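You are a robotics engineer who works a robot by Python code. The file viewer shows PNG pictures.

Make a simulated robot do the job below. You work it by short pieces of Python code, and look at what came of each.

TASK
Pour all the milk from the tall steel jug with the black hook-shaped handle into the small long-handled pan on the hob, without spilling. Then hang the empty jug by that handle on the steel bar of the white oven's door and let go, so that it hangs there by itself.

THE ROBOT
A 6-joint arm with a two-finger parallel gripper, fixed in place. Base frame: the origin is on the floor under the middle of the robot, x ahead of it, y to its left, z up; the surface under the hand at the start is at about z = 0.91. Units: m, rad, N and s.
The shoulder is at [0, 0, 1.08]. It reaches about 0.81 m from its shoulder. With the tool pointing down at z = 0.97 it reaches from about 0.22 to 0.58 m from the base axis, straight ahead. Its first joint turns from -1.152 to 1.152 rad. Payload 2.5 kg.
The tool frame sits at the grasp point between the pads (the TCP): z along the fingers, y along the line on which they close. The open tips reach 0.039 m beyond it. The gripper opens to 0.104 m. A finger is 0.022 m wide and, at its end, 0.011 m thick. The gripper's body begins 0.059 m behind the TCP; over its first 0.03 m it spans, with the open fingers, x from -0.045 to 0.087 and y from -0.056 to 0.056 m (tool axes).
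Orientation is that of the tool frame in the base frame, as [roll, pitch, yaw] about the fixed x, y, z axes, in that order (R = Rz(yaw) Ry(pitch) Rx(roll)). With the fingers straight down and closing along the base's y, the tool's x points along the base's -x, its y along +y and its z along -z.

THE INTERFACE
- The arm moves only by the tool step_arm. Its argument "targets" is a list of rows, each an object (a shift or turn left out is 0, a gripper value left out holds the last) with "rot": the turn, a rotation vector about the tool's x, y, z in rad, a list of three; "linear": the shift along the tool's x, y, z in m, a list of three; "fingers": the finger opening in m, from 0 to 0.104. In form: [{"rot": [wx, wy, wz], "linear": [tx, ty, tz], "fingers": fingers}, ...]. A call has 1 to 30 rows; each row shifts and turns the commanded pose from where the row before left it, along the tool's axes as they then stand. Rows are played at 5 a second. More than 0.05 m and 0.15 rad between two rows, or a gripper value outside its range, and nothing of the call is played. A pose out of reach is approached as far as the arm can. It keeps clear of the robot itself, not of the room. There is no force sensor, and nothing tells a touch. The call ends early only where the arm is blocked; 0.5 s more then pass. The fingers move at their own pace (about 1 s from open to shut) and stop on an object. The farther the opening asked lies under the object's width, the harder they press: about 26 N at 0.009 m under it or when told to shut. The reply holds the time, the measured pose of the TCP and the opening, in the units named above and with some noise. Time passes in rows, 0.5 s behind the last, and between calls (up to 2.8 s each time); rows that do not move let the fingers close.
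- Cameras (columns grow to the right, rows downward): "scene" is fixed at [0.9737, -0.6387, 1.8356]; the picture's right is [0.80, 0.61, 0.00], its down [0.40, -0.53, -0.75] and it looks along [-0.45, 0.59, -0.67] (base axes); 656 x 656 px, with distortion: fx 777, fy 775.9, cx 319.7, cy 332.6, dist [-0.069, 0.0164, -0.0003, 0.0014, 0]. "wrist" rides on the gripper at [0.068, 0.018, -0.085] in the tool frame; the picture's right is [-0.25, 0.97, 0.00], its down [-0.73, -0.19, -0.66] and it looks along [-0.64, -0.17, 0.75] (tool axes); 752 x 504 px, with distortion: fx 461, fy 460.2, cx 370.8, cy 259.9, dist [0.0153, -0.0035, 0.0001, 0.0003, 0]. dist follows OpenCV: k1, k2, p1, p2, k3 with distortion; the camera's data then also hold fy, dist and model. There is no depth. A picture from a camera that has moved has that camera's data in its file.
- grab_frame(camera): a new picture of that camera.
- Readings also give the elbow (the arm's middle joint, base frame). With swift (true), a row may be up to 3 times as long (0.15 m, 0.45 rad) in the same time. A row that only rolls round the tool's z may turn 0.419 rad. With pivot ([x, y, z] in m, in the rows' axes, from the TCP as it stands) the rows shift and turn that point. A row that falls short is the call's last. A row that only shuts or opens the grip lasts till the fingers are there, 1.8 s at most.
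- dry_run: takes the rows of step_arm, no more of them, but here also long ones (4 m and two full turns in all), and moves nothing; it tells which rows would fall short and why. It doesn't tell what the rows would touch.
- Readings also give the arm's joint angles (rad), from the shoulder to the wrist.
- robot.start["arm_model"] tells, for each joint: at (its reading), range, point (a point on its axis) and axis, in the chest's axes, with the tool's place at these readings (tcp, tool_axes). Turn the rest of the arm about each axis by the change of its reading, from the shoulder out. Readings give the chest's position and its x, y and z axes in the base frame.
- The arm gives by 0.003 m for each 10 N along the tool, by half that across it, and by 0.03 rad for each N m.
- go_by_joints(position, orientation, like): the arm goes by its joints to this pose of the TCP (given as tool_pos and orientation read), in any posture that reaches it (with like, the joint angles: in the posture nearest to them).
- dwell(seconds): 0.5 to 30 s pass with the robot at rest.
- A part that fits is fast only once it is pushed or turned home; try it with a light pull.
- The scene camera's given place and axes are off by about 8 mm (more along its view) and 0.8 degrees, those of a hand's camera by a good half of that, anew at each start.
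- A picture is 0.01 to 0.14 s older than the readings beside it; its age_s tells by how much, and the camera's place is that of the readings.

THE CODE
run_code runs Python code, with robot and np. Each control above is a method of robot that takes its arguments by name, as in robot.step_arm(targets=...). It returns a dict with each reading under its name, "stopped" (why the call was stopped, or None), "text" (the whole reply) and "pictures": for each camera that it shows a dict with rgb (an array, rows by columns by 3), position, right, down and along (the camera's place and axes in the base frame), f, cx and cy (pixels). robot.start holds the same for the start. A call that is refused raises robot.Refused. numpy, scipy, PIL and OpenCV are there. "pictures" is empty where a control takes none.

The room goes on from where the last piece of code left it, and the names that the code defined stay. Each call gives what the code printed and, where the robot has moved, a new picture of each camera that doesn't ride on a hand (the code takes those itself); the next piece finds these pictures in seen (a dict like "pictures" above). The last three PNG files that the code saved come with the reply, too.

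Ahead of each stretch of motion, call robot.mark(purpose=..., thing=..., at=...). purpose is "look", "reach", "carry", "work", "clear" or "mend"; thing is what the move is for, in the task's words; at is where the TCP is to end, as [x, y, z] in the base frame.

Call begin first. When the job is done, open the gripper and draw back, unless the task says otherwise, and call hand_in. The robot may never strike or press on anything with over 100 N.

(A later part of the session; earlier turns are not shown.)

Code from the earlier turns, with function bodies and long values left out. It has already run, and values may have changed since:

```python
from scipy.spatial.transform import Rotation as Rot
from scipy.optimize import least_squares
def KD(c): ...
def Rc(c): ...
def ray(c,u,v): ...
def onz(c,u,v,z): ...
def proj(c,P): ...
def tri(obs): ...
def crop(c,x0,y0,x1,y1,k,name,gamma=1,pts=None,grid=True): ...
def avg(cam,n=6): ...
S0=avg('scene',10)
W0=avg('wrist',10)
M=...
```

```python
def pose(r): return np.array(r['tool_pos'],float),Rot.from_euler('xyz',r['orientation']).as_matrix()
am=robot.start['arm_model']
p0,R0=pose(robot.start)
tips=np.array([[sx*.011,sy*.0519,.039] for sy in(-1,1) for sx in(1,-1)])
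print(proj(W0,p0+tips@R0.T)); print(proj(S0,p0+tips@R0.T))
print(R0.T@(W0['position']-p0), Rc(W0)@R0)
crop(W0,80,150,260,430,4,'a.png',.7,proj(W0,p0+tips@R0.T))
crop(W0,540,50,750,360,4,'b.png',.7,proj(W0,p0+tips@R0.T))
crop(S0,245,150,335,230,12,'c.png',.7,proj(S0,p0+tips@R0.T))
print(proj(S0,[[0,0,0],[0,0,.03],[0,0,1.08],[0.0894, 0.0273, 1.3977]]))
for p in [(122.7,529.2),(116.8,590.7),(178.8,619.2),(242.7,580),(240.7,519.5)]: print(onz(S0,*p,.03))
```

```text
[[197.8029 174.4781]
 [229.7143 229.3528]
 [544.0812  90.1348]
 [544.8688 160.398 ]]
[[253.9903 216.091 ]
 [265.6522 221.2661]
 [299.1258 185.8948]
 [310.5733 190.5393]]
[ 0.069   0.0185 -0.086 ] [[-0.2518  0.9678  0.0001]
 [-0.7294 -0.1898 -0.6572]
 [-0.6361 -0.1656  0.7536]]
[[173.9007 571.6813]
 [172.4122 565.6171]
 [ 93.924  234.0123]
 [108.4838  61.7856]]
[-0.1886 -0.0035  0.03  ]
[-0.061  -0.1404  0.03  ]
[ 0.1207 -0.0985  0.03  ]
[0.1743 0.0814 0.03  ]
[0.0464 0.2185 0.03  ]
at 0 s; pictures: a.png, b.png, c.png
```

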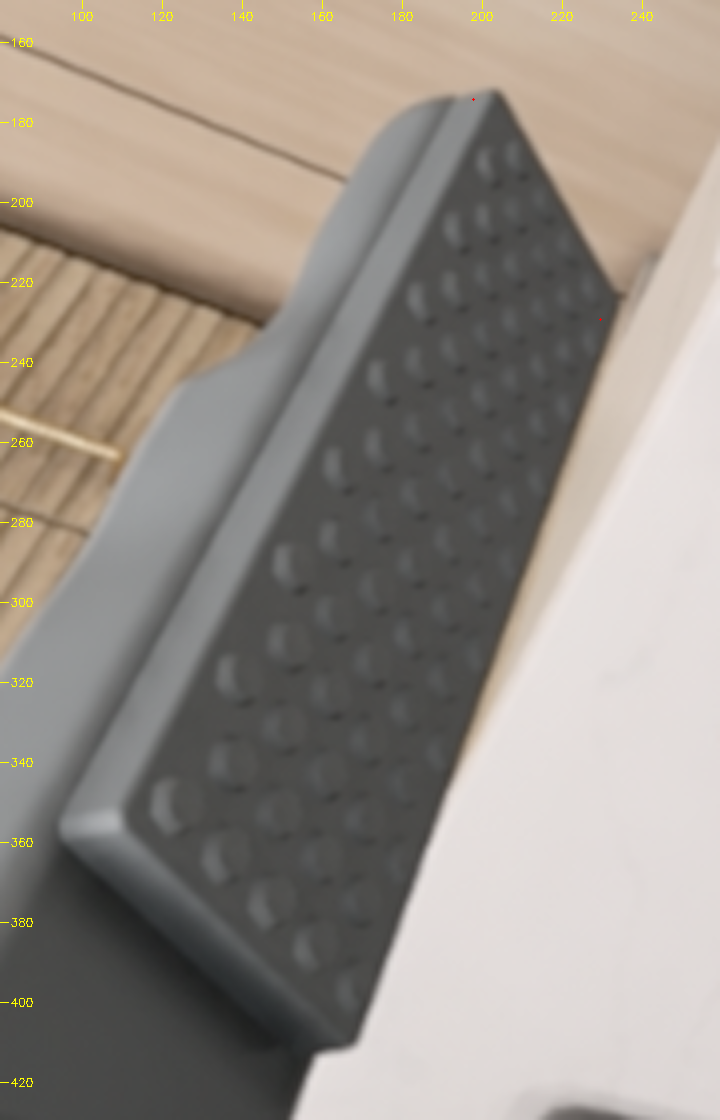

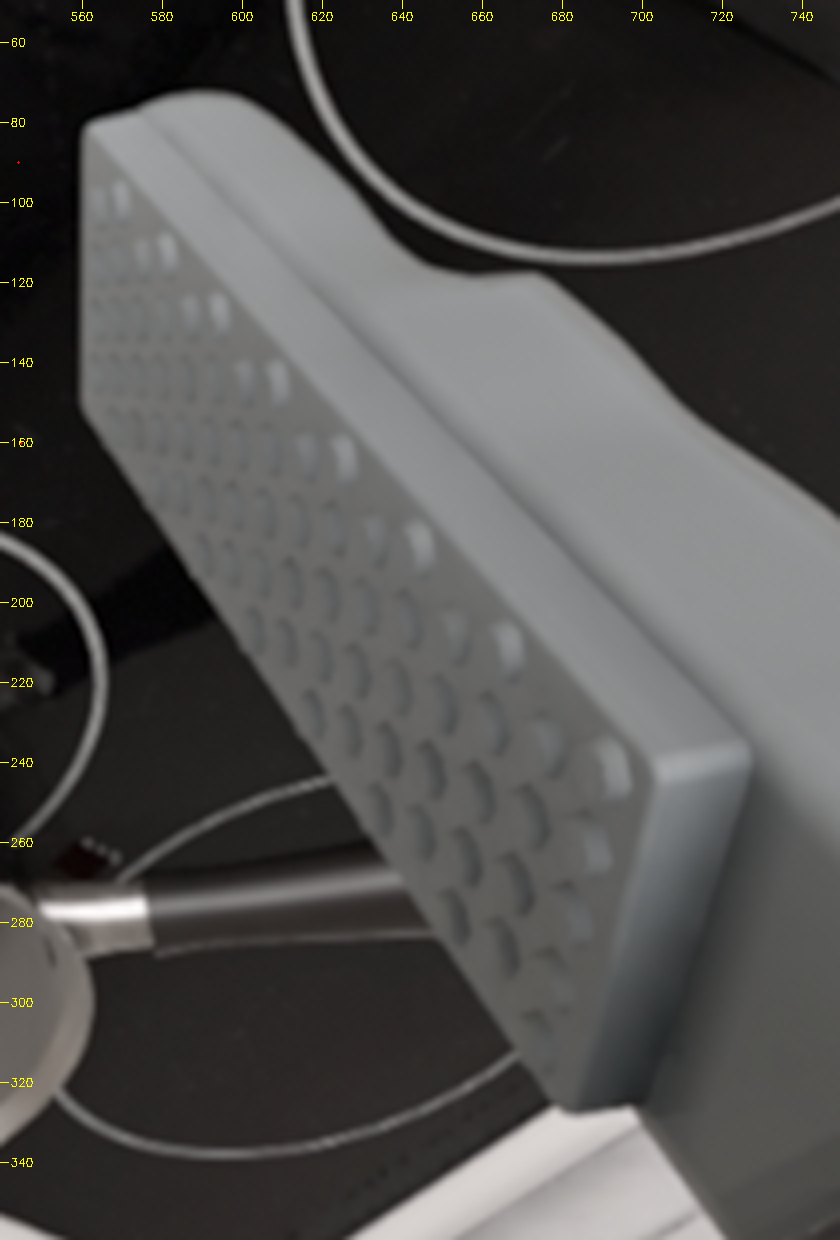

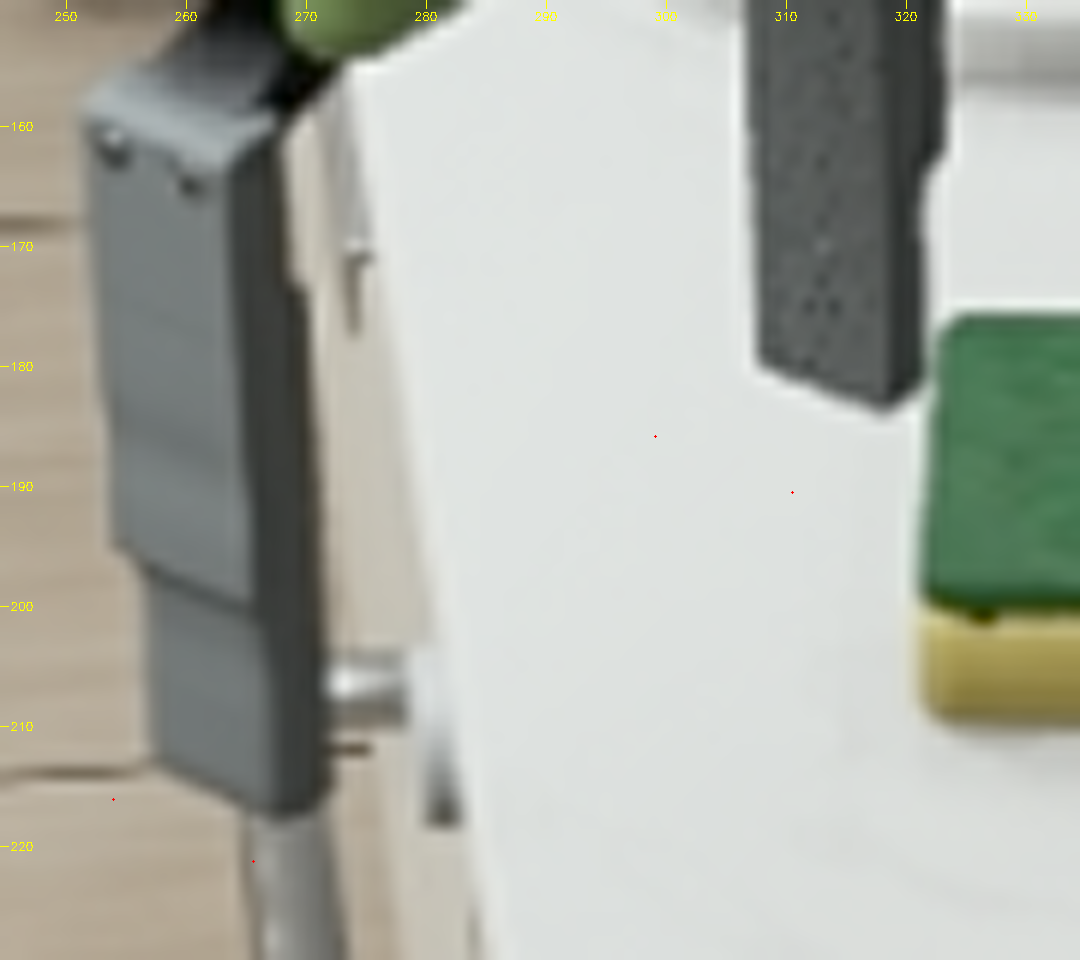

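```python
print(robot.grab_frame(camera='wrist')['text'])
crop(S0,310,225,350,265,16,'a.png',.7)
crop(S0,545,210,585,250,16,'b.png',.7)
crop(W0,580,355,620,395,16,'c.png',.7)
```

```text
taken
at 0 s; pictures: a.png, b.png, c.png
```

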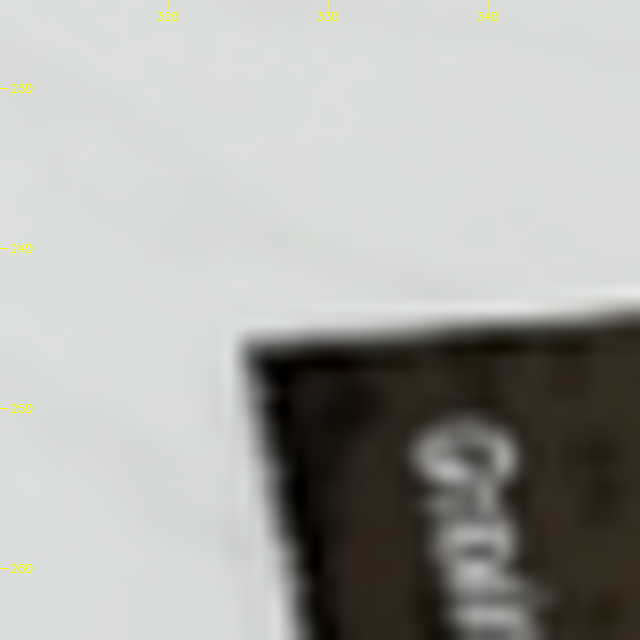

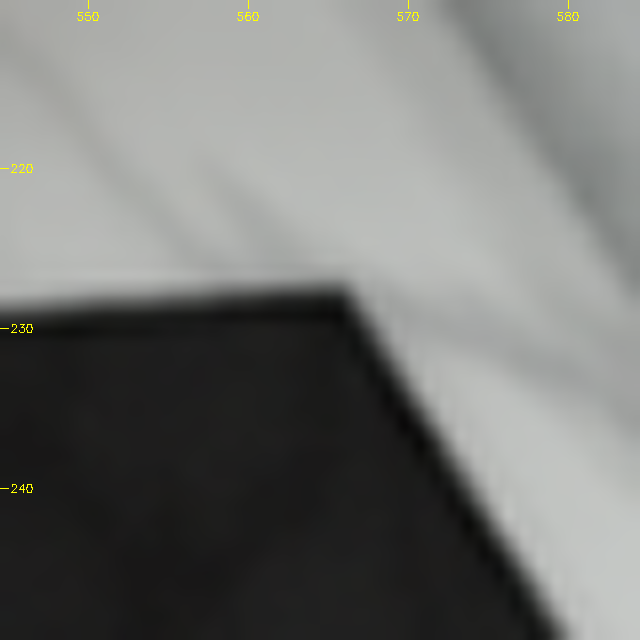

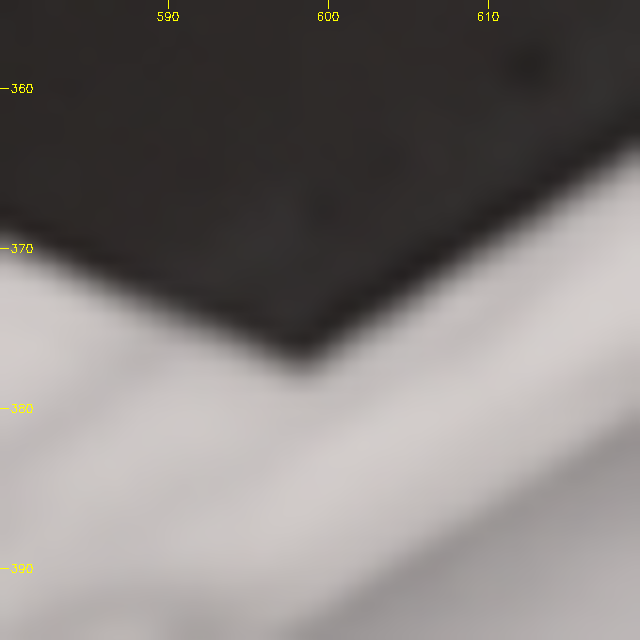

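```python
def ridge(c,pts,n,hw=4):
    # refine points to bright ridge along normals
    from scipy.ndimage import map_coordinates
    g=c['rgb'].mean(2); out=[]
    for p,m in zip(pts,n):
        t=np.linspace(-hw,hw,41); v=map_coordinates(g,[p[1]+t*m[1],p[0]+t*m[0]],order=1)
        wv=np.clip(v-(v.min()+.5*(v.max()-v.min())),0,None); out.append((*(p+m*(wv@t)/wv.sum()),v.max()-v.min()))
    return np.array(out)
def ringpts(c,seed,hw=4):
    from scipy.interpolate import splprep,splev
    seed=np.array(seed,float); tck,u=splprep(seed.T,s=0,k=3); uu=np.linspace(0,1,len(seed)*2)
    P=np.array(splev(uu,tck)).T; T=np.array(splev(uu,tck,der=1)).T; T/=np.linalg.norm(T,axis=1)[:,None]
    return ridge(c,P,T[:,::-1]*[1,-1],hw)[:,:2]
rings={'FR':{'S':ringpts(S0,[(460,363.8),(440,368),(426,380),(422,393),(426,409),(438,421),(452,427.5)]),
             'W':ringpts(W0,[(440,256),(435.5,238),(446,210),(476,186),(512,179),(545,187),(562,207),(561,239),(546,258)])},
 'BR':{'S':ringpts(S0,[(536,367),(546,355),(576,346.5),(610,354),(636,373),(643,396),(633,415)]),
       'W':ringpts(W0,[(557,325),(574,335),(596,338),(625,334),(652,323)])},
 'FL':{'S':ringpts(S0,[(385,265),(377.5,281),(384,299),(405,313),(436,319),(468,312),(487,292),(482,272),(465,258)]),
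       'W':ringpts(W0,[(616,6),(613.5,40),(620,76),(642,104),(685,114),(720,110),(746,102)])},
 'BL':{'S':ringpts(S0,[(520,296),(501,283),(497,268),(510,255),(533,251),(559,258),(575,278),(568,293),(552,298.5)])}}
Mt_p=np.array([.068,.018,-.085]); 
p0=np.array(am['tcp'])+[0,0,1.08]; R0=np.array(am['tool_axes']).T
print(R0.T@(W0['position']-p0)); 
Mt_R=Rot.from_matrix(Rc(W0)@R0).as_matrix()  # rows: cam axes in tool frame
print(Mt_R)
def adj(c,d):
    o=dict(c); R=Rot.from_rotvec(d[3:6]).as_matrix()@Rc(c)
    o['position']=np.array(c['position'])+Rc(c).T@d[:3]; o['right'],o['down'],o['along']=R; return o
Wtool=dict(W0,position=R0.T@(W0['position']-p0),right=Mt_R[0],down=Mt_R[1],along=Mt_R[2])
M.pop('dot',None); M.pop('knob',None); M.pop('corner',None); M.pop('barend',None)
bolts=np.array([(122.7,529.2),(116.8,590.7),(178.8,619.2),(242.7,580),(240.7,519.5)])
def unpack(x):
    return dict(ds=x[:6],dw=x[6:12],pad=x[12:16],bolt=x[16:19],zh=x[19],zc=x[20],zk=x[21],hob=x[22:27],ring=x[27:39].reshape(4,3),pts=x[39:].reshape(-1,2))
def res(x):
    q=unpack(x); S=adj(S0,q['ds']); W=adj(W0,q['dw']); Wt=adj(Wtool,q['dw']); r=[]
    r+=list(q['ds']/[.004,.004,.007,.008,.008,.008]); r+=list(q['dw']/[.0025,.0025,.004,.005,.005,.005])
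    hw,g,z1,z0=q['pad']; r+=[(hw-.011)/.0007,(g-.0519)/.0005,(z1-.039)/.001]
    P=np.array([[sx*hw,sy*g,z] for z in(z1,z0) for sy in(-1,1) for sx in(1,-1)])
    r+=list(((proj(Wt,P)-[(203.5,171.5),(235,223.5),(560,80.5),(559.7,151.5),(110.5,355),(168.5,411),(703,243),(682,328)])/1.5).ravel())
    r+=list(((proj(S,p0+P[[1,2,3]]@R0.T)-[(272.3,215.5),(307.8,179.6),(318.3,184)])/.8).ravel())
    br,bz,ph=q['bolt']; a=ph+np.arange(5)*np.pi/3
    r+=list(((proj(S,np.c_[br*np.cos(a),br*np.sin(a),a*0+bz])-bolts)/.5).ravel())
    r+=[(q['zc']-.91)/.005,(q['zh']-q['zc']-.005)/.003]
    hx,hy,ha,hl,hd=q['hob']; e1=np.array([-np.sin(ha),np.cos(ha),0]); e2=np.array([np.cos(ha),np.sin(ha),0]); o=np.array([hx,hy,q['zh']])
    r+=list(((proj(S,[o,o+e1*hl,o+e1*hl+e2*hd])-[(375.5,481.6),(324.5,245.8),(566.2,227.4)])/.7).ravel())
    r+=list(((proj(W,[o,o+e2*hd])-[(308.6,258.2),(598.4,377.8)])/.8).ravel())
    for (k,v),rg in zip(rings.items(),q['ring']):
        for cn,pp in v.items():
            c=S if cn=='S' else W
            X=np.array([onz(c,*p,q['zh']) for p in pp]); r+=list((np.hypot(X[:,0]-rg[0],X[:,1]-rg[1])-rg[2])/.001)
    for (k,(a,b)),p in zip(M.items(),q['pts']):
        X=[*p,q['zk'] if k[0]=='k' else q['zc']]
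        r+=list((proj(S,X)[0]-a)/.6)+list((proj(W,X)[0]-b)/.6)
    return np.array(r)
x0=np.r_[np.zeros(12),.011,.052,.039,-.01,.185,.03,np.pi+.2,.915,.91,.92,.61,-.03,.77,.6,.51,[.6,.2,.075,.76,.35,.09,.37,.44,.09,.55,.6,.07],np.array([tri([(S0,*a),(W0,*b)])[0][:2] for a,b in M.values()]).ravel()]
sol=least_squares(res,x0,loss='soft_l1',x_scale=.01); q=unpack(sol.x)
for k,v in q.items(): print(k,v)
print(np.round(sol.fun,1))
cov=np.linalg.inv(sol.jac.T@sol.jac); print(np.sqrt(np.diag(cov))[:27])
```

```text
[ 0.0698  0.0183 -0.0851]
[[-0.2531  0.9675  0.0007]
 [-0.7296 -0.1904 -0.6568]
 [-0.6353 -0.1667  0.754 ]]
ds [ 0.0031 -0.0014 -0.0018  0.009   0.0123 -0.0021]
dw [-0.0033  0.0027  0.0022 -0.0009 -0.0019 -0.009 ]
pad [ 0.0104  0.0524  0.0393 -0.0298]
bolt [0.1842 0.0514 3.3754]
zh 0.9168382633919779
zc 0.9123382539962956
zk 0.9188007733083992
hob [ 0.6107 -0.0471  0.7814  0.5828  0.5048]
ring [[0.6338 0.1811 0.074 ]
 [0.7779 0.3238 0.089 ]
 [0.4339 0.3967 0.104 ]
 [0.5785 0.5393 0.0741]]
pts [[ 0.4278  0.1698]
 [ 0.456   0.1417]
 [ 0.4842  0.1137]
 [ 0.5121  0.0851]
 [ 0.7238 -0.0939]
 [ 0.7683 -0.169 ]
 [ 0.7857 -0.1306]]
[ 0.8 -0.3 -0.3  1.1  1.5 -0.3 -1.3  1.1  0.5 -0.2 -0.4 -1.8 -0.8  1.1
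  0.3  1.1 -0.   0.4  0.6  0.6  0.2  0.5 -1.4 -0.4 -0.1 -0.2  0.1 -0.
 -0.1 -1.   0.3  0.7 -0.2 -0.6 -0.  -0.2 -0.1 -0.1 -0.1  0.   0.2  0.
 -0.1 -0.2  0.2 -0.1 -0.1  0.5 -0.2 -0.3 -2.4  0.1  0.4 -0.2 -0.3 -0.1
  0.9 -0.   0.7 -6.9  0.2  0.4  0.4  0.2  0.3  0.4 -0.1 -0.2 -0.1 -0.
 -0.1  0.   0.   0.3  0.1 -0.  -0.1 -0.2 -0.2 -0.2 -0.2 -0.1  0.1 -0.
  0.   0.  -0.   0.1 -0.  -0.   0.  -0.2  0.1  0.3  0.1 -0.6  0.   0.3
  0.2 -0.3 -0.1  0.1 -0.1  2.1 -1.5 -0.1  0.   0.2  0.  -0.   0.1  0.
  0.1 -0.2 -0.  -0.3  0.1 -0.1  0.1  0.1  0.3  0.3 -0.7  0.1 -0.7  0.3
 -0.2  0.1 -0.1  0.3  0.  -0.1  0.1 -0.1 -0.1 -0.   0.   0.   0.1  0.1
  0.1  0.1  0.1  0.  -0.1 -0.1 -0.1 -0.1 -0.2 -0.1  0.   0.   0.2  0.1
 -0.1  0.2  0.2 -0.2 -0.6 -0.2  0.5 -0.   0.   0.2 -0.1 -0.2  0.2  0.1
  0.  -0.  -0.1 -0.   0.   0.2 -0.1 -0.1 -0.  -0.2  0.1  0.1  0.   0.1
 -0.2 -0.2  0.1  0.   0.1  0.1 -0.2  0.1  0.  -0.1 -0.2]
[0.0028 0.0027 0.0054 0.0022 0.0021 0.0025 0.0004 0.0009 0.0015 0.0026
 0.0029 0.002  0.0002 0.0005 0.001  0.0013 0.001  0.0073 0.0047 0.0021
 0.0023 0.0021 0.0021 0.0017 0.0033 0.0038 0.0031]
at 0 s; pictures: none, as the robot has not moved
```

```python
DS=q['ds'].copy(); DW=q['dw'].copy(); ZH=q['zh']; HA=q['hob'][2]
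S=adj(S0,DS); W=adj(W0,DW)
e1=np.array([-np.sin(HA),np.cos(HA),0]); e2=np.array([np.cos(HA),np.sin(HA),0]); ez=np.array([0,0,1.])
def cf(P): P=np.array(P); return np.stack([P@e2,P@e1,P@ez],-1)
def fitcirc(obs,z=None,x0=(.5,.3,.05,1.0)):
    def f(x):
        zz=x[3] if z is None else z; r=[]
        for c,pp in obs:
            X=np.array([onz(c,*p,zz) for p in pp]); r+=list(np.hypot(X[:,0]-x[0],X[:,1]-x[1])-x[2])
        return np.array(r+[1e-6*(x[3]-1)])
    s=least_squares(f,x0); return s.x,np.round(s.fun*1000,1)
def c2p(x0,y0,k,pts): return [(x0+a/k-.5,y0+b/k-.5) for a,b in pts]
jrim=c2p(370,200,9,[(392,280),(405,225),(470,175),(590,152),(700,170),(790,220),(845,305),(815,365),(740,403),(640,418),(520,400),(430,352)])
jbot=c2p(370,200,9,[(345,740),(380,795),(450,848),(540,874),(620,872)])
print('bot',fitcirc([(S,jbot)],ZH))
for z in(1.0,1.01,1.02,1.03,1.04,1.05): print(z,fitcirc([(S,jrim)],z)[0])
prS=c2p(420,280,7,[(223,725),(250,630),(320,575),(420,535),(520,525),(600,540),(720,577),(800,635),(745,975),(600,995),(450,975),(340,925),(260,845)])
prW=c2p(420,160,5,[(98,770),(140,660),(250,580),(350,540),(450,525),(560,540),(640,572),(718,700),(690,795),(160,880),(250,925),(350,945)])
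print('pan',fitcirc([(S,prS),(W,prW)],None,(.65,.15,.07,1.0)))
# bar: lines
def lineres(c,pts,P,d):
    r=[]
    for p in pts:
        v=ray(c,*p); n=np.cross(v,d); n/=np.linalg.norm(n); r.append((P-c['position'])@n)
    return np.array(r)
bSl=c2p(240,290,5,[(133,240),(172,620),(236,1210)]); bSr=c2p(240,290,5,[(178,235),(226,620),(297,1200)])
bWl=c2p(220,0,7,[(512,20),(350,420),(200,775)]); bWr=c2p(220,0,7,[(660,20),(480,420),(355,700)])
def f(x):
    P=x[0]*e2+x[1]*ez; d=e1
    return np.r_[np.abs(lineres(S,bSl+bSr,P,d))-x[2],np.abs(lineres(W,bWl+bWr,P,d))-x[2]]
s=least_squares(f,[.28,.735,.01]); print('bar',s.x,s.fun*1000)
BAR=s.x
for p in [(293,535),(270,334),(281,341),(303,523)]: print(cf(onz(S,*p,BAR[1])))
print('post ends',cf(onz(S,294.3,340.5,BAR[1])),cf(onz(S,321,522,BAR[1])))
print('knob',cf(tri([(S,304.5,463),(W,289.5,105.5)])[0]))
print('counter edge',[cf(onz(S,*p,q['zc'])) for p in [(296,300),(306,360),(330,495)]],[cf(onz(W,*p,q['zc'])) for p in [(377,0),(300,143),(240,258)]])
```

```text
bot (array([ -38.3083, -752.7594,  754.1171,    1.    ]), array([ 6.9, -3.4, -8.2, -3.2,  7.9,  0. ]))
1.0 [0.41   0.4416 0.0473 1.    ]
1.01 [0.4167 0.4287 0.0468 1.    ]
1.02 [0.4235 0.4159 0.0462 1.    ]
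1.03 [0.4303 0.403  0.0456 1.    ]
1.04 [0.437  0.3901 0.0451 1.    ]
1.05 [0.4438 0.3772 0.0445 1.    ]
pan (array([0.687 , 0.1634, 0.0698, 0.9857]), array([ 0.4,  1.3, -0.3,  0.3,  1.1, -0.4,  1.6,  0.9,  1.1, -0.4,  1. ,
        2.1,  1.5, -0.4,  0.4, -1.1, -0.5, -0.5, -1.7, -1.5, -1. ,  0.8,
       -2.4, -2.5,  0.2, -0. ]))
bar [0.278  0.7365 0.0101] [-0.5426  0.0969  0.0552 -0.7526 -0.0609  0.072   0.5622 -0.1849  0.0133
  0.5377  0.1505  0.0531]
[ 0.2774 -0.4239  0.7365]
[0.2773 0.0706 0.7365]
[0.2984 0.0459 0.7365]
[ 0.2962 -0.4029  0.7365]
post ends [0.326  0.0438 0.7365] [ 0.3262 -0.4047  0.7365]
knob [ 0.3081 -0.3415  0.8177]
counter edge [array([ 0.327 , -0.0356,  0.9123]), array([ 0.328 , -0.1965,  0.9123]), array([ 0.3317, -0.4782,  0.9123])] [array([ 0.3299, -0.1806,  0.9123]), array([ 0.328 , -0.3301,  0.9123]), array([ 0.3281, -0.5076,  0.9123])]
at 0 s; pictures: none, as the robot has not moved
```

```python
print('bot',fitcirc([(S,jbot)],ZH,(.43,.4,.045,1)))
crop(W0,660,0,752,100,9,'b.png',.35)
def circ(c,r,z,n=80):
    a=np.linspace(0,2*np.pi,n); return np.c_[c[0]+r*np.cos(a),c[1]+r*np.sin(a),a*0+z]
def jm(z):
    x=fitcirc([(S,jrim)],z)[0]; return x
x=jm(1.03)
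crop(S0,370,200,490,320,9,'a.png',.4,np.r_[proj(S,circ(x,x[2],1.03)),proj(S,circ(x,x[2],ZH))])
im=S0['rgb'][225:290,375:425]; im=np.clip((im-5)/60,0,1)**.7*255
crop(dict(rgb=np.clip((S0['rgb']-5)/60,0,1)*255),375,225,425,290,16,'c.png',.8)
```

```text
bot (array([0.4319, 0.3999, 0.046 , 1.    ]), array([ 0.5, -0.9,  0.2,  0.7, -0.5,  0. ]))
at 0 s; pictures: b.png, a.png, c.png
```

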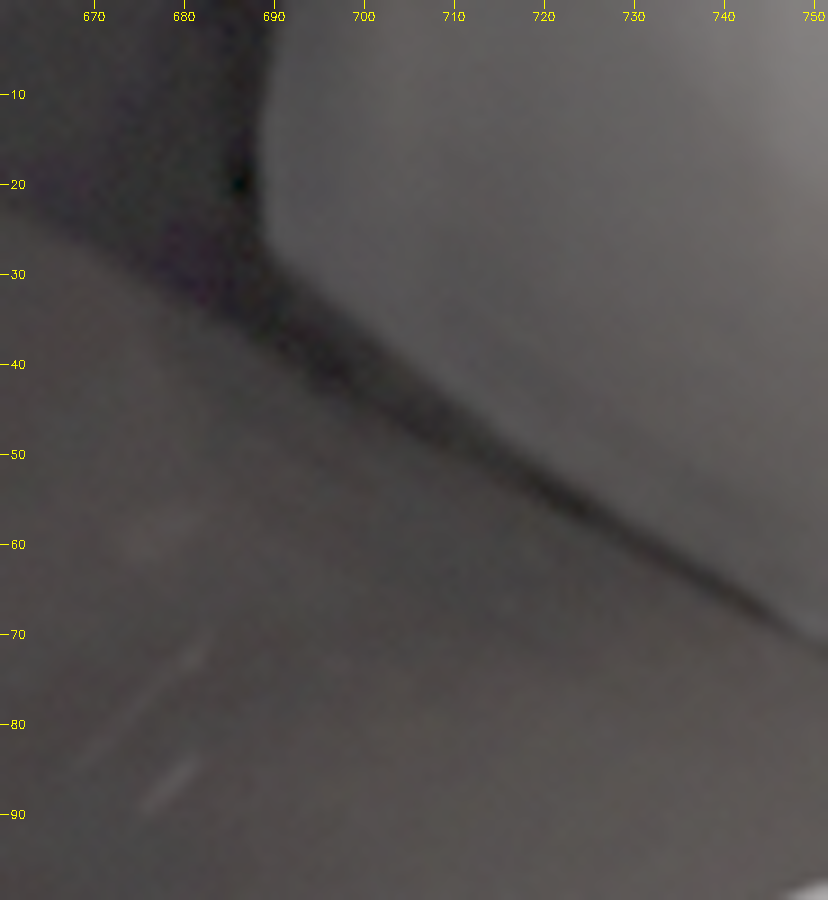

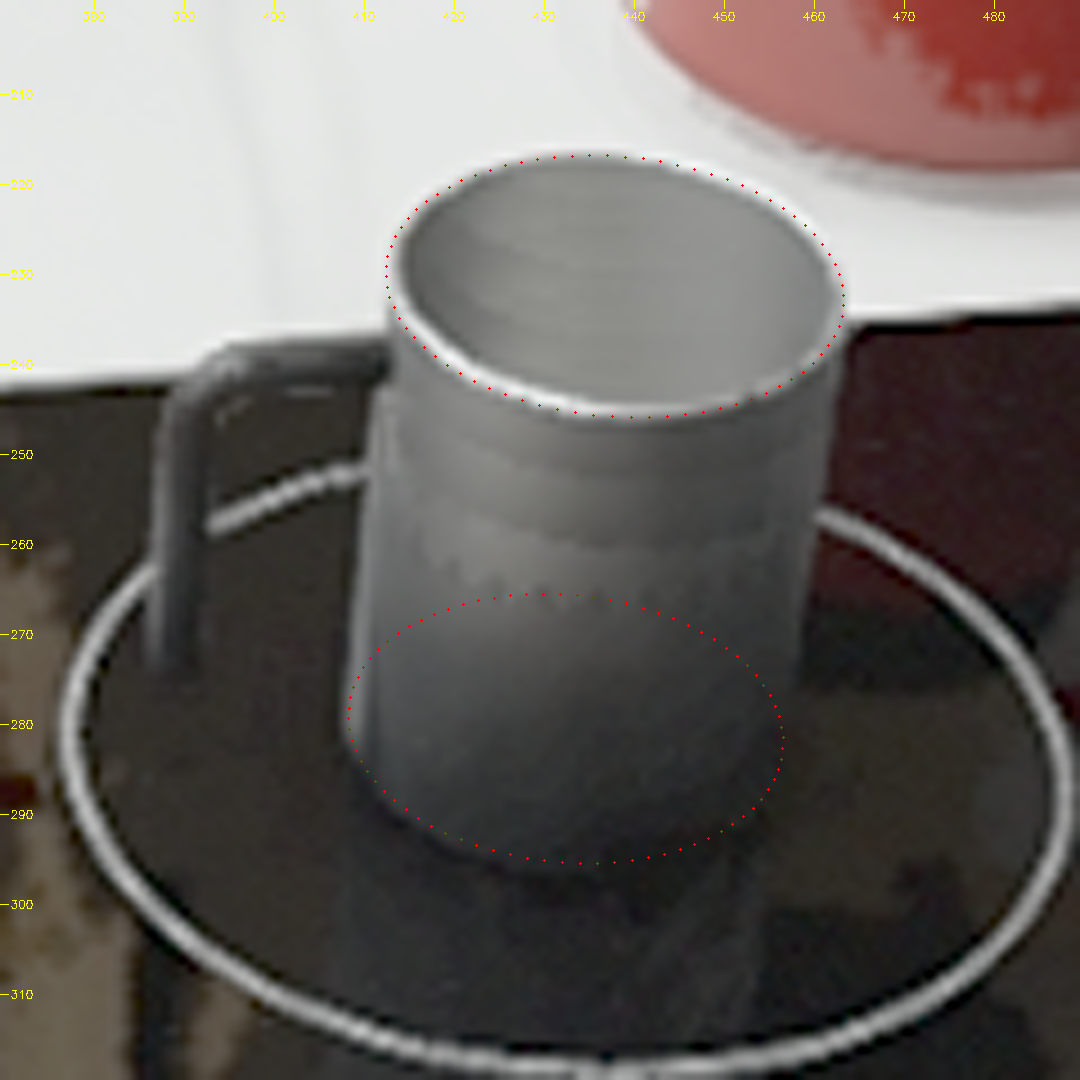

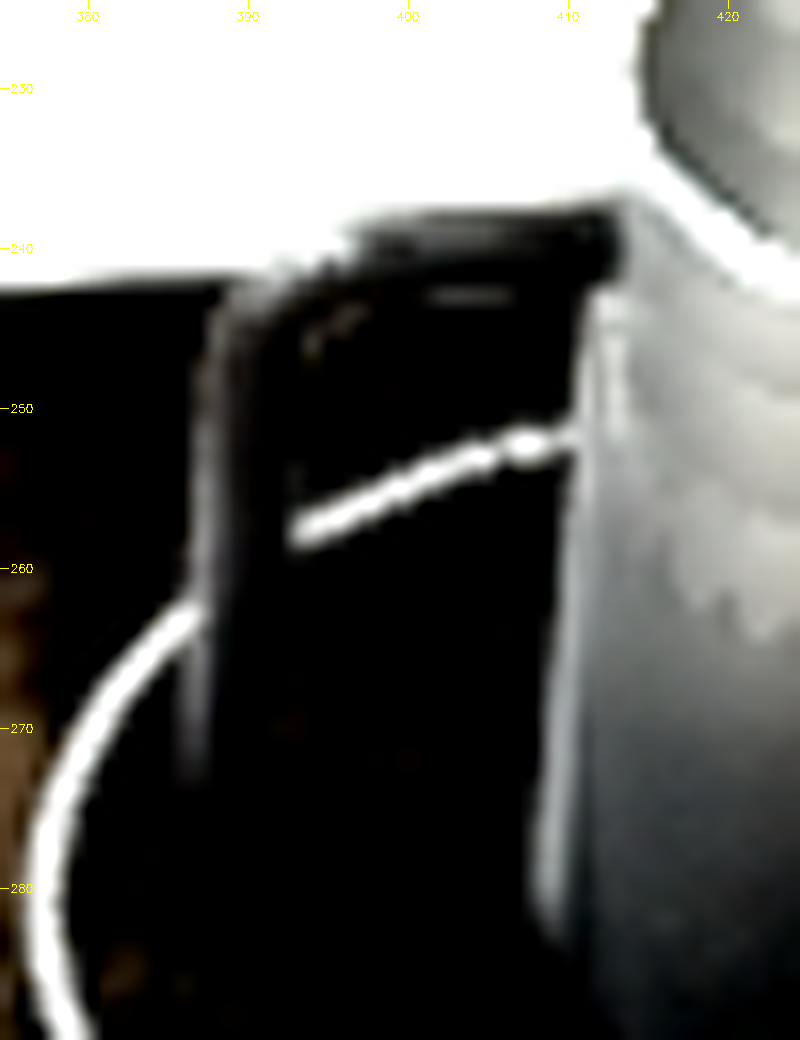

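```python
JC=np.array([.432,.3995]); JR=.046; JH=.116
def onplane(c,u,v,P,n):
    d=ray(c,u,v); p=c['position']; return p+d*((P-p)@n)/(d@n)
for ang in (215,220,225,230,235):
    h=np.array([np.cos(np.radians(ang)),np.sin(np.radians(ang)),0]); n=np.cross(ez,h); P=np.r_[JC,0]
    o=[]
    for p in [(412,240),(398,240.3),(390,248),(389.3,260),(388.5,274.5)]:
        X=onplane(S,*p,P,n)-P; o.append((round(X@h,4),round(X[2]-ZH,4)))
    print(ang,np.array(o).tolist())
def boxedges(lo,hi,n=12):
    c=np.array([[x,y,z] for x in(lo[0],hi[0]) for y in(lo[1],hi[1]) for z in(lo[2],hi[2])]); o=[]
    for i in range(8):
        for j in range(i):
            if (c[i]!=c[j]).sum()==1: o.append(np.linspace(c[i],c[j],n))
    return np.concatenate(o)
def T(P): return p0+np.array(P)@R0.T
B=[((-.025,-.078,-.125),(.025,.078,-.062)),((-.048,-.025,-.115),(-.025,.025,-.062)),((.055,-.005,-.115),(.087,.04,-.075)),((-.011,-.07,-.045),(.011,-.052,.039))]
pts=np.concatenate([boxedges(*b,20) for b in B]+[circ((0,0),.04,-.135),circ((0,0),.032,-.17)])
crop(S0,230,0,350,230,6,'a.png',.7,proj(S,T(pts)))
```

```text
215 [[0.0448, 0.0947], [0.0701, 0.0934], [0.0837, 0.0758], [0.0836, 0.0483], [0.0834, 0.0141]]
220 [[0.0453, 0.0976], [0.0707, 0.0978], [0.0844, 0.0811], [0.0843, 0.0538], [0.0841, 0.0198]]
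225 [[0.0462, 0.1004], [0.072, 0.1023], [0.0858, 0.0866], [0.0857, 0.0594], [0.0855, 0.0257]]
230 [[0.0475, 0.1035], [0.0739, 0.107], [0.088, 0.0923], [0.0879, 0.0654], [0.0877, 0.0318]]
235 [[0.0492, 0.1067], [0.0764, 0.112], [0.0909, 0.0984], [0.0908, 0.0716], [0.0906, 0.0383]]
at 0 s; pictures: a.png
```

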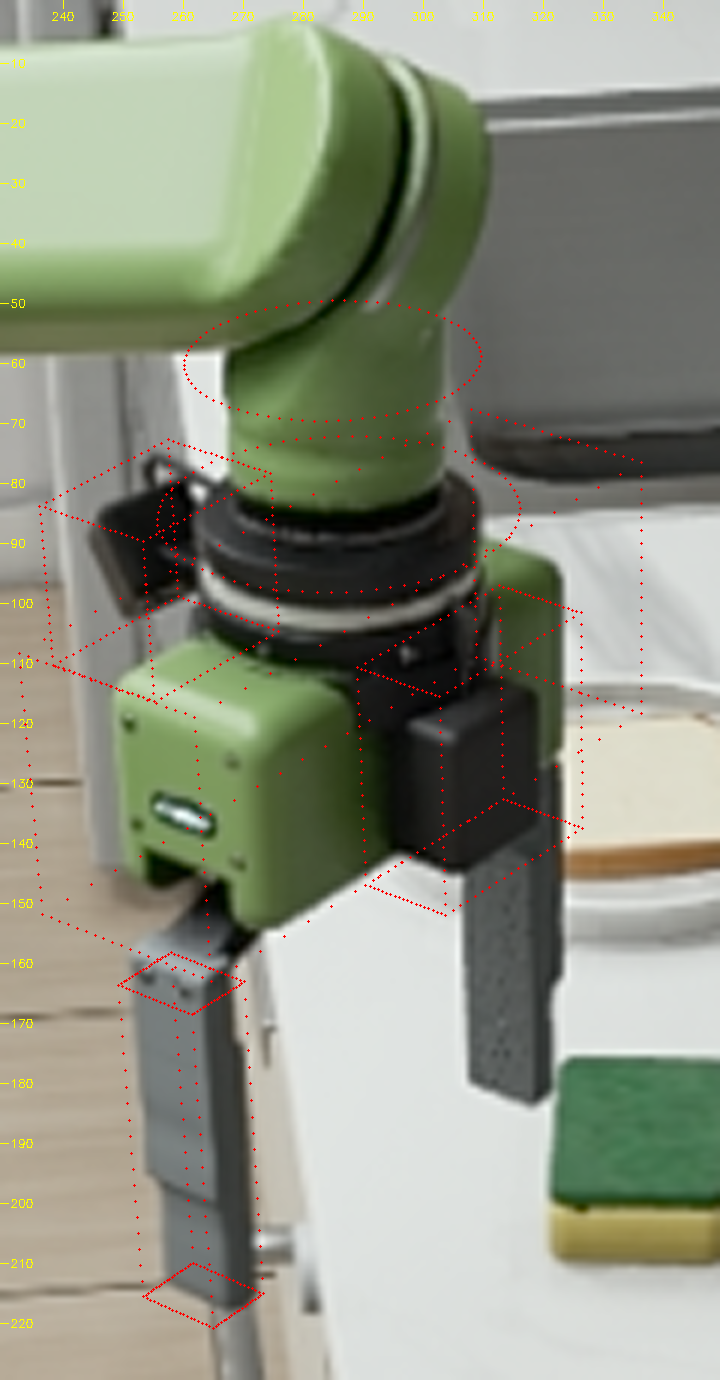

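```python
PC=np.array([.687,.1634]); PR=.07; PZ=.986
col,_=tri([(S,515.5,354.5),(W,577,279)]); print(col,_)
hd=np.r_[col[:2]-PC,0]; hd/=np.linalg.norm(hd); print(np.degrees(np.arctan2(hd[1],hd[0])))
# handle direction: intersection of the two viewing planes
nS=np.cross(ray(S,515.5,354.5),ray(S,537.5,297)); nW=np.cross(ray(W,577,279),ray(W,640,270.5)); d=np.cross(nS,nW); d/=np.linalg.norm(d); print(d)
tip=onplane(S,538,293,col,np.cross(ez,d)); print(tip)
print('cooker foot',tri([(S,608,623),(W,428,367)]),'knob',tri([(S,556,555),(W,374,408)]))
for z in (1.05,1.1,1.15): print(z,[onz(S,*p,z)[:2] for p in [(612,411),(587,462),(600,500),(655,550),(655,404)]])
print('blender',onz(S,478,218,.912),onz(S,440,195,.912),onz(S,515,195,.912))
idx=[0,1,3,4,5,6]
AT=np.array(am['at'])[idx]; PT=np.array(am['point'])[idx]+[0,0,1.08]; AX=np.array(am['axis'])[idx]; AX/=np.linalg.norm(AX,axis=1)[:,None]; RG=np.array(am['range'])[idx]
R0=Rot.from_matrix(R0).as_matrix()
def rodr(a,t):
    K=np.array([[0,-a[2],a[1]],[a[2],0,-a[0]],[-a[1],a[0],0]]); return np.eye(3)+np.sin(t)*K+(1-np.cos(t))*K@K
def fk(qq,full=False):
    R=np.eye(3);t=np.zeros(3);ax=[];pt=[]
    for i in range(6):
        ax.append(R@AX[i]);pt.append(R@PT[i]+t)
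        Ri=rodr(AX[i],qq[i]-AT[i]); t=R@(PT[i]-Ri@PT[i])+t; R=R@Ri
    p=R@p0+t; Rt=R@R0
    if full: return p,Rt,np.array(ax),np.array(pt)
    return p,Rt
def ik(p,R,q0,it=40):
    qq=np.array(q0,float)
    for i in range(it):
        pp,RR,ax,pt=fk(qq,True); e=np.r_[p-pp,.2*Rot.from_matrix(R@RR.T).as_rotvec()]
        if np.linalg.norm(e)<2e-5: break
        J=np.r_[np.cross(ax,pp-pt).T,.2*ax.T]
        dq=J.T@np.linalg.solve(J@J.T+1e-5*np.eye(6),e); m=np.abs(dq).max()
        qq+=dq*min(1,.3/m)
    return qq,np.linalg.norm(e)
print(fk(AT)[0],RG)
print(ik(p0,R0,AT*[1,1,1,-1,-1,1]))
print(robot.dry_run(targets=[{'linear':[0,0,.1]}]))
```

```text
[0.6716 0.2512 0.976 ] [array([-0.7,  0.7]), array([1.3, 0.7])]
99.94639598157963
[ 0.1959 -0.9472 -0.2539]
[0.6475 0.3678 1.0161]
cooker foot (array([0.9797, 0.0264, 0.8212]), [array([11.1, -7.6]), array([-8.9, -5.3])]) knob (array([ 0.8812, -0.0362,  0.9641]), [array([-0.2,  0.1]), array([0.1, 0.1])])
1.05 [array([0.8547, 0.1562]), array([0.8633, 0.0534]), array([0.9004, 0.0079]), array([ 0.9806, -0.0202]), array([0.8975, 0.2044])]
1.1 [array([0.8624, 0.1059]), array([0.8705, 0.0096]), array([ 0.9053, -0.0331]), array([ 0.9803, -0.0593]), array([0.9025, 0.151 ])]
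1.15 [array([0.8702, 0.0555]), array([ 0.8777, -0.0342]), array([ 0.9101, -0.074 ]), array([ 0.9801, -0.0985]), array([0.9075, 0.0976])]
blender [0.3933 0.6473 0.912 ] [0.2825 0.6761 0.912 ] [0.4141 0.7764 0.912 ]
[0.3404 0.1045 1.2584] [[-1.117   1.117 ]
 [-1.4661  2.0595]
 [ 0.0349  2.5656]
 [-2.8623  2.8623]
 [-2.8623  2.8623]
 [-3.002   3.002 ]]
(array([ 0.0433,  0.8512,  0.0288,  0.038 , -3.0081, -0.1306]), np.float64(0.33954098056411))
{'stopped': None, 'text': 'every row is in reach', 'every row is in reach': '', 'pictures': {}}
at 0 s; pictures: scene
```

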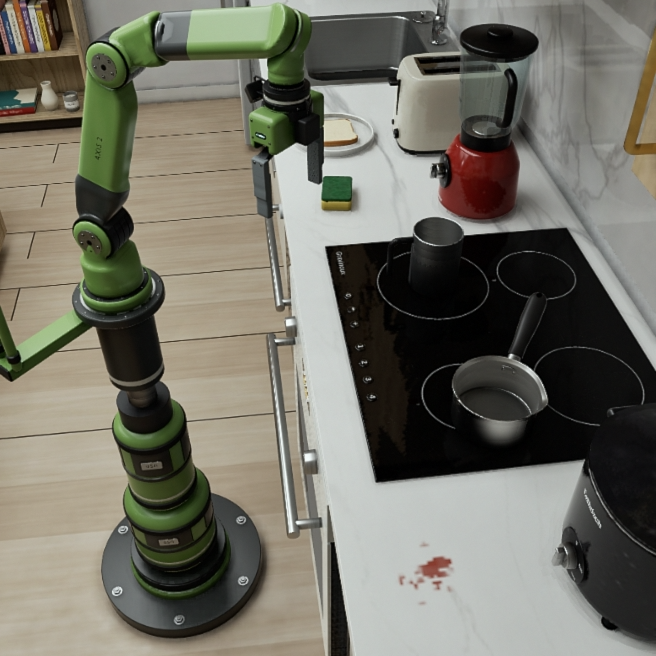

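```python
WC0=PT[4].copy(); wc_t=R0.T@(WC0-p0); print(wc_t)
def wrap(a): return (a+np.pi)%(2*np.pi)-np.pi
def ang_about(a,u,v):
    u=u-a*(a@u); v=v-a*(a@v); return np.arctan2(a@np.cross(u,v),u@v)
SH=PT[1]; az0=np.arctan2(WC0[1],WC0[0])
def pl(P): return np.array([np.hypot(P[0],P[1]),P[2]-1.08])
E0=pl(PT[2]); W0p=pl(WC0); L1=np.linalg.norm(E0); L2=np.linalg.norm(W0p-E0)
a1_0=np.arctan2(E0[0],E0[1]); a2_0=np.arctan2(*(W0p-E0))-a1_0
def aik(p,R,br=1):
    w=p+R@wc_t; q1=AT[0]-(np.arctan2(w[1],w[0])-az0); v=pl(w); D=np.linalg.norm(v)
    c=(D*D-L1*L1-L2*L2)/(2*L1*L2)
    if abs(c)>1: return None
    a2=np.arccos(c); a1=np.arctan2(v[0],v[1])-np.arctan2(L2*np.sin(a2),L1+L2*c)
    q2=AT[1]+a1-a1_0; q3=AT[2]+a2-a2_0
    R3=rodr(AX[0],q1-AT[0])@rodr(AX[1],q2-AT[1])@rodr(AX[2],q3-AT[2])
    Rw=R3.T@R@R0.T; t=Rw@AX[5]; cb=(AX[3]@t-.25)/.75
    if abs(cb)>1: return None
    q5=br*np.arccos(cb); R5=rodr(AX[4],q5-AT[4]); d4=ang_about(AX[3],R5@AX[5],t)
    R45=rodr(AX[3],d4)@R5; d6=Rot.from_matrix(R45.T@Rw).as_rotvec()@AX[5]
    return np.array([q1,q2,q3,wrap(AT[3]+d4),q5,wrap(AT[5]+d6)])
print(L1,L2,a2_0,aik(p0,R0),aik(p0,R0,-1),fk(aik(p0,R0,-1)))
def Rz(a): return rodr(ez,a)
def grasp(al,be,d,s=1,back=0.):
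    al,be=np.radians([al,be]); l=np.array([np.cos(be),np.sin(be),0]); z=-(np.sin(al)*l+np.cos(al)*ez); x=s*(-np.cos(al)*l+np.sin(al)*ez)
    return np.array([0,0,JH-d])-back*z,np.c_[x,np.cross(z,x),z]
def boxsurf(lo,hi,st=.008):
    g=[np.linspace(lo[i],hi[i],max(2,int(np.ceil((hi[i]-lo[i])/st))+1)) for i in range(3)]
    P=np.stack(np.meshgrid(*g,indexing='ij'),-1).reshape(-1,3); m=(np.isclose(P,lo)|np.isclose(P,hi)).any(1); return P[m]
def fingers(op):
    o=[]
    for sg in(1,-1):
        for b in [((-.011,op/2,.015),(.011,op/2+.011,.039)),((-.011,op/2,-.05),(.011,op/2+.016,.015))]:
            o.append(boxsurf(np.array(b[0]),np.array(b[1]),.005)*[1,sg,1])
    return np.concatenate(o)
BODY=np.concatenate([boxsurf(np.array(a),np.array(b)) for a,b in [((-.023,-.057,-.116),(.023,.057,-.059)),((-.046,-.018,-.11),(-.023,.018,-.062)),((.055,-.005,-.115),(.088,.04,-.072))]]+[circ((0,0),.034,z,20) for z in(-.12,-.14)]+[circ((0,0),.028,z,16) for z in(-.16,-.175)]+[circ((0,0),np.sqrt(.042**2-dz**2),-.2085+dz,16) for dz in(-.035,-.02,0,.02,.035)])
HL=.0845; HT=.099; HB=.02; Hr=.0058
def hookline(n=1):
    a=np.linspace(0,np.pi/2,6); rc=.014
    return np.r_[np.linspace([JR,0,HT],[HL-rc,0,HT],7),np.c_[HL-rc+rc*np.sin(a),a*0,HT-rc+rc*np.cos(a)],np.linspace([HL,0,HT-rc],[HL,0,HB+Hr],16)]
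HOOK=hookline(); JUG=np.concatenate([circ((0,0),JR,z,36) for z in np.linspace(0,JH,16)])
from scipy.spatial import cKDTree
def dpan(P):
    r=np.hypot(P[:,0]-PC[0],P[:,1]-PC[1]); d1=np.hypot(r-PR+.001,np.clip(P[:,2]-PZ,0,None))-.002
    a=col;b=tip; t=np.clip((P-a)@(b-a)/((b-a)@(b-a)),-.15,1); d2=np.linalg.norm(P-a-t[:,None]*(b-a),axis=1)-.014
    return np.minimum(np.minimum(d1,d2),P[:,2]-ZH)
DOOR=.326
def doven(P,bar=True):
    C=cf(P); dx=DOOR-C[:,0]; dz=C[:,2]-.917
    d=np.where((dx>0)&(dz>0),np.hypot(dx,dz),np.maximum(dx,dz))
    for k in(-.3415,-.018):
        d=np.minimum(d,np.hypot(np.clip(.306-C[:,0],0,None),np.clip(np.hypot(C[:,1]-k,C[:,2]-.818)-.02,0,None)))
    if bar: d=np.minimum(d,np.hypot(C[:,0]-BAR[0],C[:,2]-BAR[1])-BAR[2])
    return d
def tool_from_jug(pj,Rj,G): return pj+Rj@G[0],Rj@G[1]
def hangpose(th,s1,rel=(.0688,.0835),psi=0):
    Rj=rodr(e1,-np.radians(th))@Rz(HA+np.radians(psi)); B=BAR[0]*e2+s1*e1+BAR[1]*ez
    return B-Rj@np.array([rel[0],0,rel[1]]),Rj
def pourpose(phi,uaz,dl,lipz,off=-.022,lat=0):
    # dl: azimuth of the lip in the jug frame ; uaz: world pour azimuth
    uaz,dl,phi=np.radians([uaz,dl,phi]); u=np.array([np.cos(uaz),np.sin(uaz),0]); a=np.cross(ez,u)
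    Rj=rodr(a,phi)@Rz(uaz-dl); lip=np.r_[PC,lipz]+off*u+lat*a
    return lip-Rj@np.array([JR*np.cos(dl),JR*np.sin(dl),JH]),Rj
HAZ=np.radians(221)
for s in (1,-1):
 for al in (40,45,50,55):
  for be in (45,60,75):
   for d in(.025,):
    G=grasp(al,be,d,s,.008); hand=np.r_[BODY,fingers(.104)]; Hj=G[0]+hand@G[1].T
    ch=cKDTree(HOOK).query(Hj)[0].min()-Hr; cj=cKDTree(JUG).query(G[0]+BODY@G[1].T)[0].min()
    o=[]
    for th in(10,20,27):
        pj,Rj=hangpose(th,-.2); o.append(doven(pj+Hj@Rj.T).min())
    print(s,al,be,d,'hook %.3f jug %.3f'%(ch,cj),np.round(o,3))
```

```text
[-0.      0.     -0.2085]
0.33116603086669366 0.271362639218797 1.0267884142579458 [-0.2969  0.2033  1.2104 -0.7394  2.1413 -0.4428] [-0.2969  0.2033  1.2104 -2.3986 -2.1413 -2.102 ] (array([0.3405, 0.1045, 1.2583]), array([[-1.    ,  0.0013,  0.0009],
       [ 0.0013,  1.    ,  0.0021],
       [-0.0009,  0.0021, -1.    ]]))
1 40 45 0.025 hook 0.013 jug 0.019 [0.003 0.003 0.003]
1 40 60 0.025 hook 0.001 jug 0.019 [-0.005 -0.005 -0.005]
1 40 75 0.025 hook -0.004 jug 0.019 [-0.008 -0.008 -0.008]
1 45 45 0.025 hook 0.011 jug 0.017 [-0.004  0.002  0.002]
1 45 60 0.025 hook -0.001 jug 0.017 [-0.005 -0.005 -0.005]
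1 45 75 0.025 hook -0.005 jug 0.017 [-0.008 -0.008 -0.008]
1 50 45 0.025 hook 0.008 jug 0.016 [-0.016  0.001  0.001]
1 50 60 0.025 hook -0.004 jug 0.016 [-0.005 -0.005 -0.005]
1 50 75 0.025 hook -0.004 jug 0.016 [-0.009 -0.009 -0.009]
1 55 45 0.025 hook 0.005 jug 0.015 [-0.027 -0.001  0.   ]
1 55 60 0.025 hook -0.004 jug 0.015 [-0.005 -0.005 -0.005]
1 55 75 0.025 hook -0.004 jug 0.015 [-0.009 -0.009 -0.009]
-1 40 45 0.025 hook 0.013 jug 0.019 [-0.006  0.003  0.003]
-1 40 60 0.025 hook 0.001 jug 0.019 [-0.005 -0.005 -0.005]
-1 40 75 0.025 hook -0.004 jug 0.019 [-0.008 -0.008 -0.008]
-1 45 45 0.025 hook 0.011 jug 0.017 [-0.01  -0.002  0.   ]
-1 45 60 0.025 hook -0.001 jug 0.017 [-0.008 -0.008 -0.008]
-1 45 75 0.025 hook -0.005 jug 0.017 [-0.008 -0.008 -0.008]
-1 50 45 0.025 hook 0.008 jug 0.016 [-0.016 -0.008 -0.005]
-1 50 60 0.025 hook -0.004 jug 0.016 [-0.008 -0.008 -0.008]
-1 50 75 0.025 hook -0.004 jug 0.016 [-0.009 -0.009 -0.009]
-1 55 45 0.025 hook 0.005 jug 0.015 [-0.027 -0.012 -0.008]
-1 55 60 0.025 hook -0.004 jug 0.015 [-0.008 -0.008 -0.008]
-1 55 75 0.025 hook -0.004 jug 0.015 [-0.009 -0.009 -0.009]
at 0 s; pictures: none, as the robot has not moved
```

```python
def wdist(p,R): return np.linalg.norm(p+R@wc_t-[0,0,1.08])
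def lipz_min(phi,uaz,dl,pts,off,lat,cl=.012):
    for lz in np.arange(PZ+.012,PZ+.13,.004):
        pj,Rj=pourpose(phi,uaz,dl,lz,off,lat)
        if dpan(pj+pts@Rj.T).min()>=cl: return lz
    return lz
for al in (35,40,45,50):
  G=grasp(al,40,.022,1,.012); Hj=np.r_[G[0]+np.r_[BODY,fingers(.092)]@G[1].T,JUG,HOOK]
  for ga in (90,105,120,135,150):
    best=None
    for uaz in range(60,160,10):
        dl=40+ga  # lip azimuth in jug frame
        for ua in (uaz,uaz+180):
          w=[];lz=[]
          pj,Rj=pourpose(60,ua,dl,1.02)
          if wdist(*tool_from_jug(pj,Rj,G))>.66: continue
          for phi in (50,65,80,95,110):
            l=lipz_min(phi,ua,dl,Hj,-.02,0); pj,Rj=pourpose(phi,ua,dl,l,-.02); w.append(wdist(*tool_from_jug(pj,Rj,G))); lz.append(l-PZ)
          if best is None or max(w)<best[0]: best=(max(w),ua,np.round(w,3),np.round(lz,3))
    print(al,ga,best)
```

```text
35 90 (np.float64(0.5711696141162025), 250, array([0.571, 0.547, 0.532, 0.526, 0.526]), array([0.064, 0.044, 0.036, 0.032, 0.056]))
35 105 (np.float64(0.5916227106209174), 250, array([0.592, 0.561, 0.54 , 0.527, 0.523]), array([0.064, 0.044, 0.036, 0.024, 0.048]))
35 120 (np.float64(0.6183429600021699), 250, array([0.618, 0.584, 0.556, 0.538, 0.529]), array([0.064, 0.044, 0.032, 0.024, 0.048]))
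35 135 (np.float64(0.6488630098663408), 250, array([0.649, 0.61 , 0.58 , 0.557, 0.544]), array([0.064, 0.04 , 0.032, 0.024, 0.048]))
35 150 (np.float64(0.6807402952999545), 250, array([0.681, 0.64 , 0.607, 0.581, 0.567]), array([0.064, 0.04 , 0.028, 0.016, 0.044]))
40 90 (np.float64(0.562616712587776), 250, array([0.563, 0.539, 0.524, 0.518, 0.518]), array([0.064, 0.044, 0.036, 0.032, 0.052]))
40 105 (np.float64(0.585823606267235), 250, array([0.586, 0.556, 0.534, 0.52 , 0.514]), array([0.064, 0.044, 0.036, 0.024, 0.044]))
40 120 (np.float64(0.6128343230423938), 280, array([0.613, 0.603, 0.594, 0.591, 0.594]), array([0.1  , 0.08 , 0.056, 0.024, 0.044]))
40 135 (np.float64(0.6423573677162696), 280, array([0.642, 0.631, 0.621, 0.616, 0.619]), array([0.1  , 0.08 , 0.056, 0.024, 0.04 ]))
40 150 (np.float64(0.6768165394249978), 280, array([0.677, 0.665, 0.655, 0.647, 0.649]), array([0.1  , 0.08 , 0.056, 0.024, 0.024]))
45 90 (np.float64(0.5551144382816381), 260, array([0.555, 0.535, 0.523, 0.519, 0.519]), array([0.092, 0.064, 0.036, 0.032, 0.048]))
45 105 (np.float64(0.5755857981602154), 270, array([0.576, 0.558, 0.545, 0.538, 0.537]), array([0.1  , 0.076, 0.052, 0.024, 0.04 ]))
45 120 (np.float64(0.6010246879421548), 280, array([0.601, 0.591, 0.582, 0.577, 0.58 ]), array([0.1  , 0.08 , 0.056, 0.024, 0.036]))
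45 135 (np.float64(0.6340304433095355), 280, array([0.634, 0.623, 0.612, 0.605, 0.607]), array([0.1  , 0.08 , 0.056, 0.024, 0.024]))
45 150 (np.float64(0.6723088377271806), 280, array([0.672, 0.66 , 0.649, 0.641, 0.641]), array([0.1  , 0.08 , 0.056, 0.024, 0.012]))
50 90 (np.float64(0.5450239214089075), 270, array([0.545, 0.532, 0.524, 0.522, 0.523]), array([0.1  , 0.076, 0.052, 0.032, 0.048]))
50 105 (np.float64(0.5632512437541661), 280, array([0.563, 0.554, 0.548, 0.546, 0.548]), array([0.1  , 0.08 , 0.056, 0.024, 0.036]))
50 120 (np.float64(0.5902479074725777), 280, array([0.59 , 0.58 , 0.571, 0.565, 0.567]), array([0.1  , 0.08 , 0.056, 0.024, 0.024]))
50 135 (np.float64(0.6265405771928179), 280, array([0.627, 0.615, 0.604, 0.596, 0.596]), array([0.1  , 0.08 , 0.056, 0.024, 0.012]))
50 150 (np.float64(0.6644023607296864), 290, array([0.659, 0.657, 0.656, 0.657, 0.664]), array([0.1  , 0.076, 0.052, 0.02 , 0.012]))
at 0 s; pictures: none, as the robot has not moved
```

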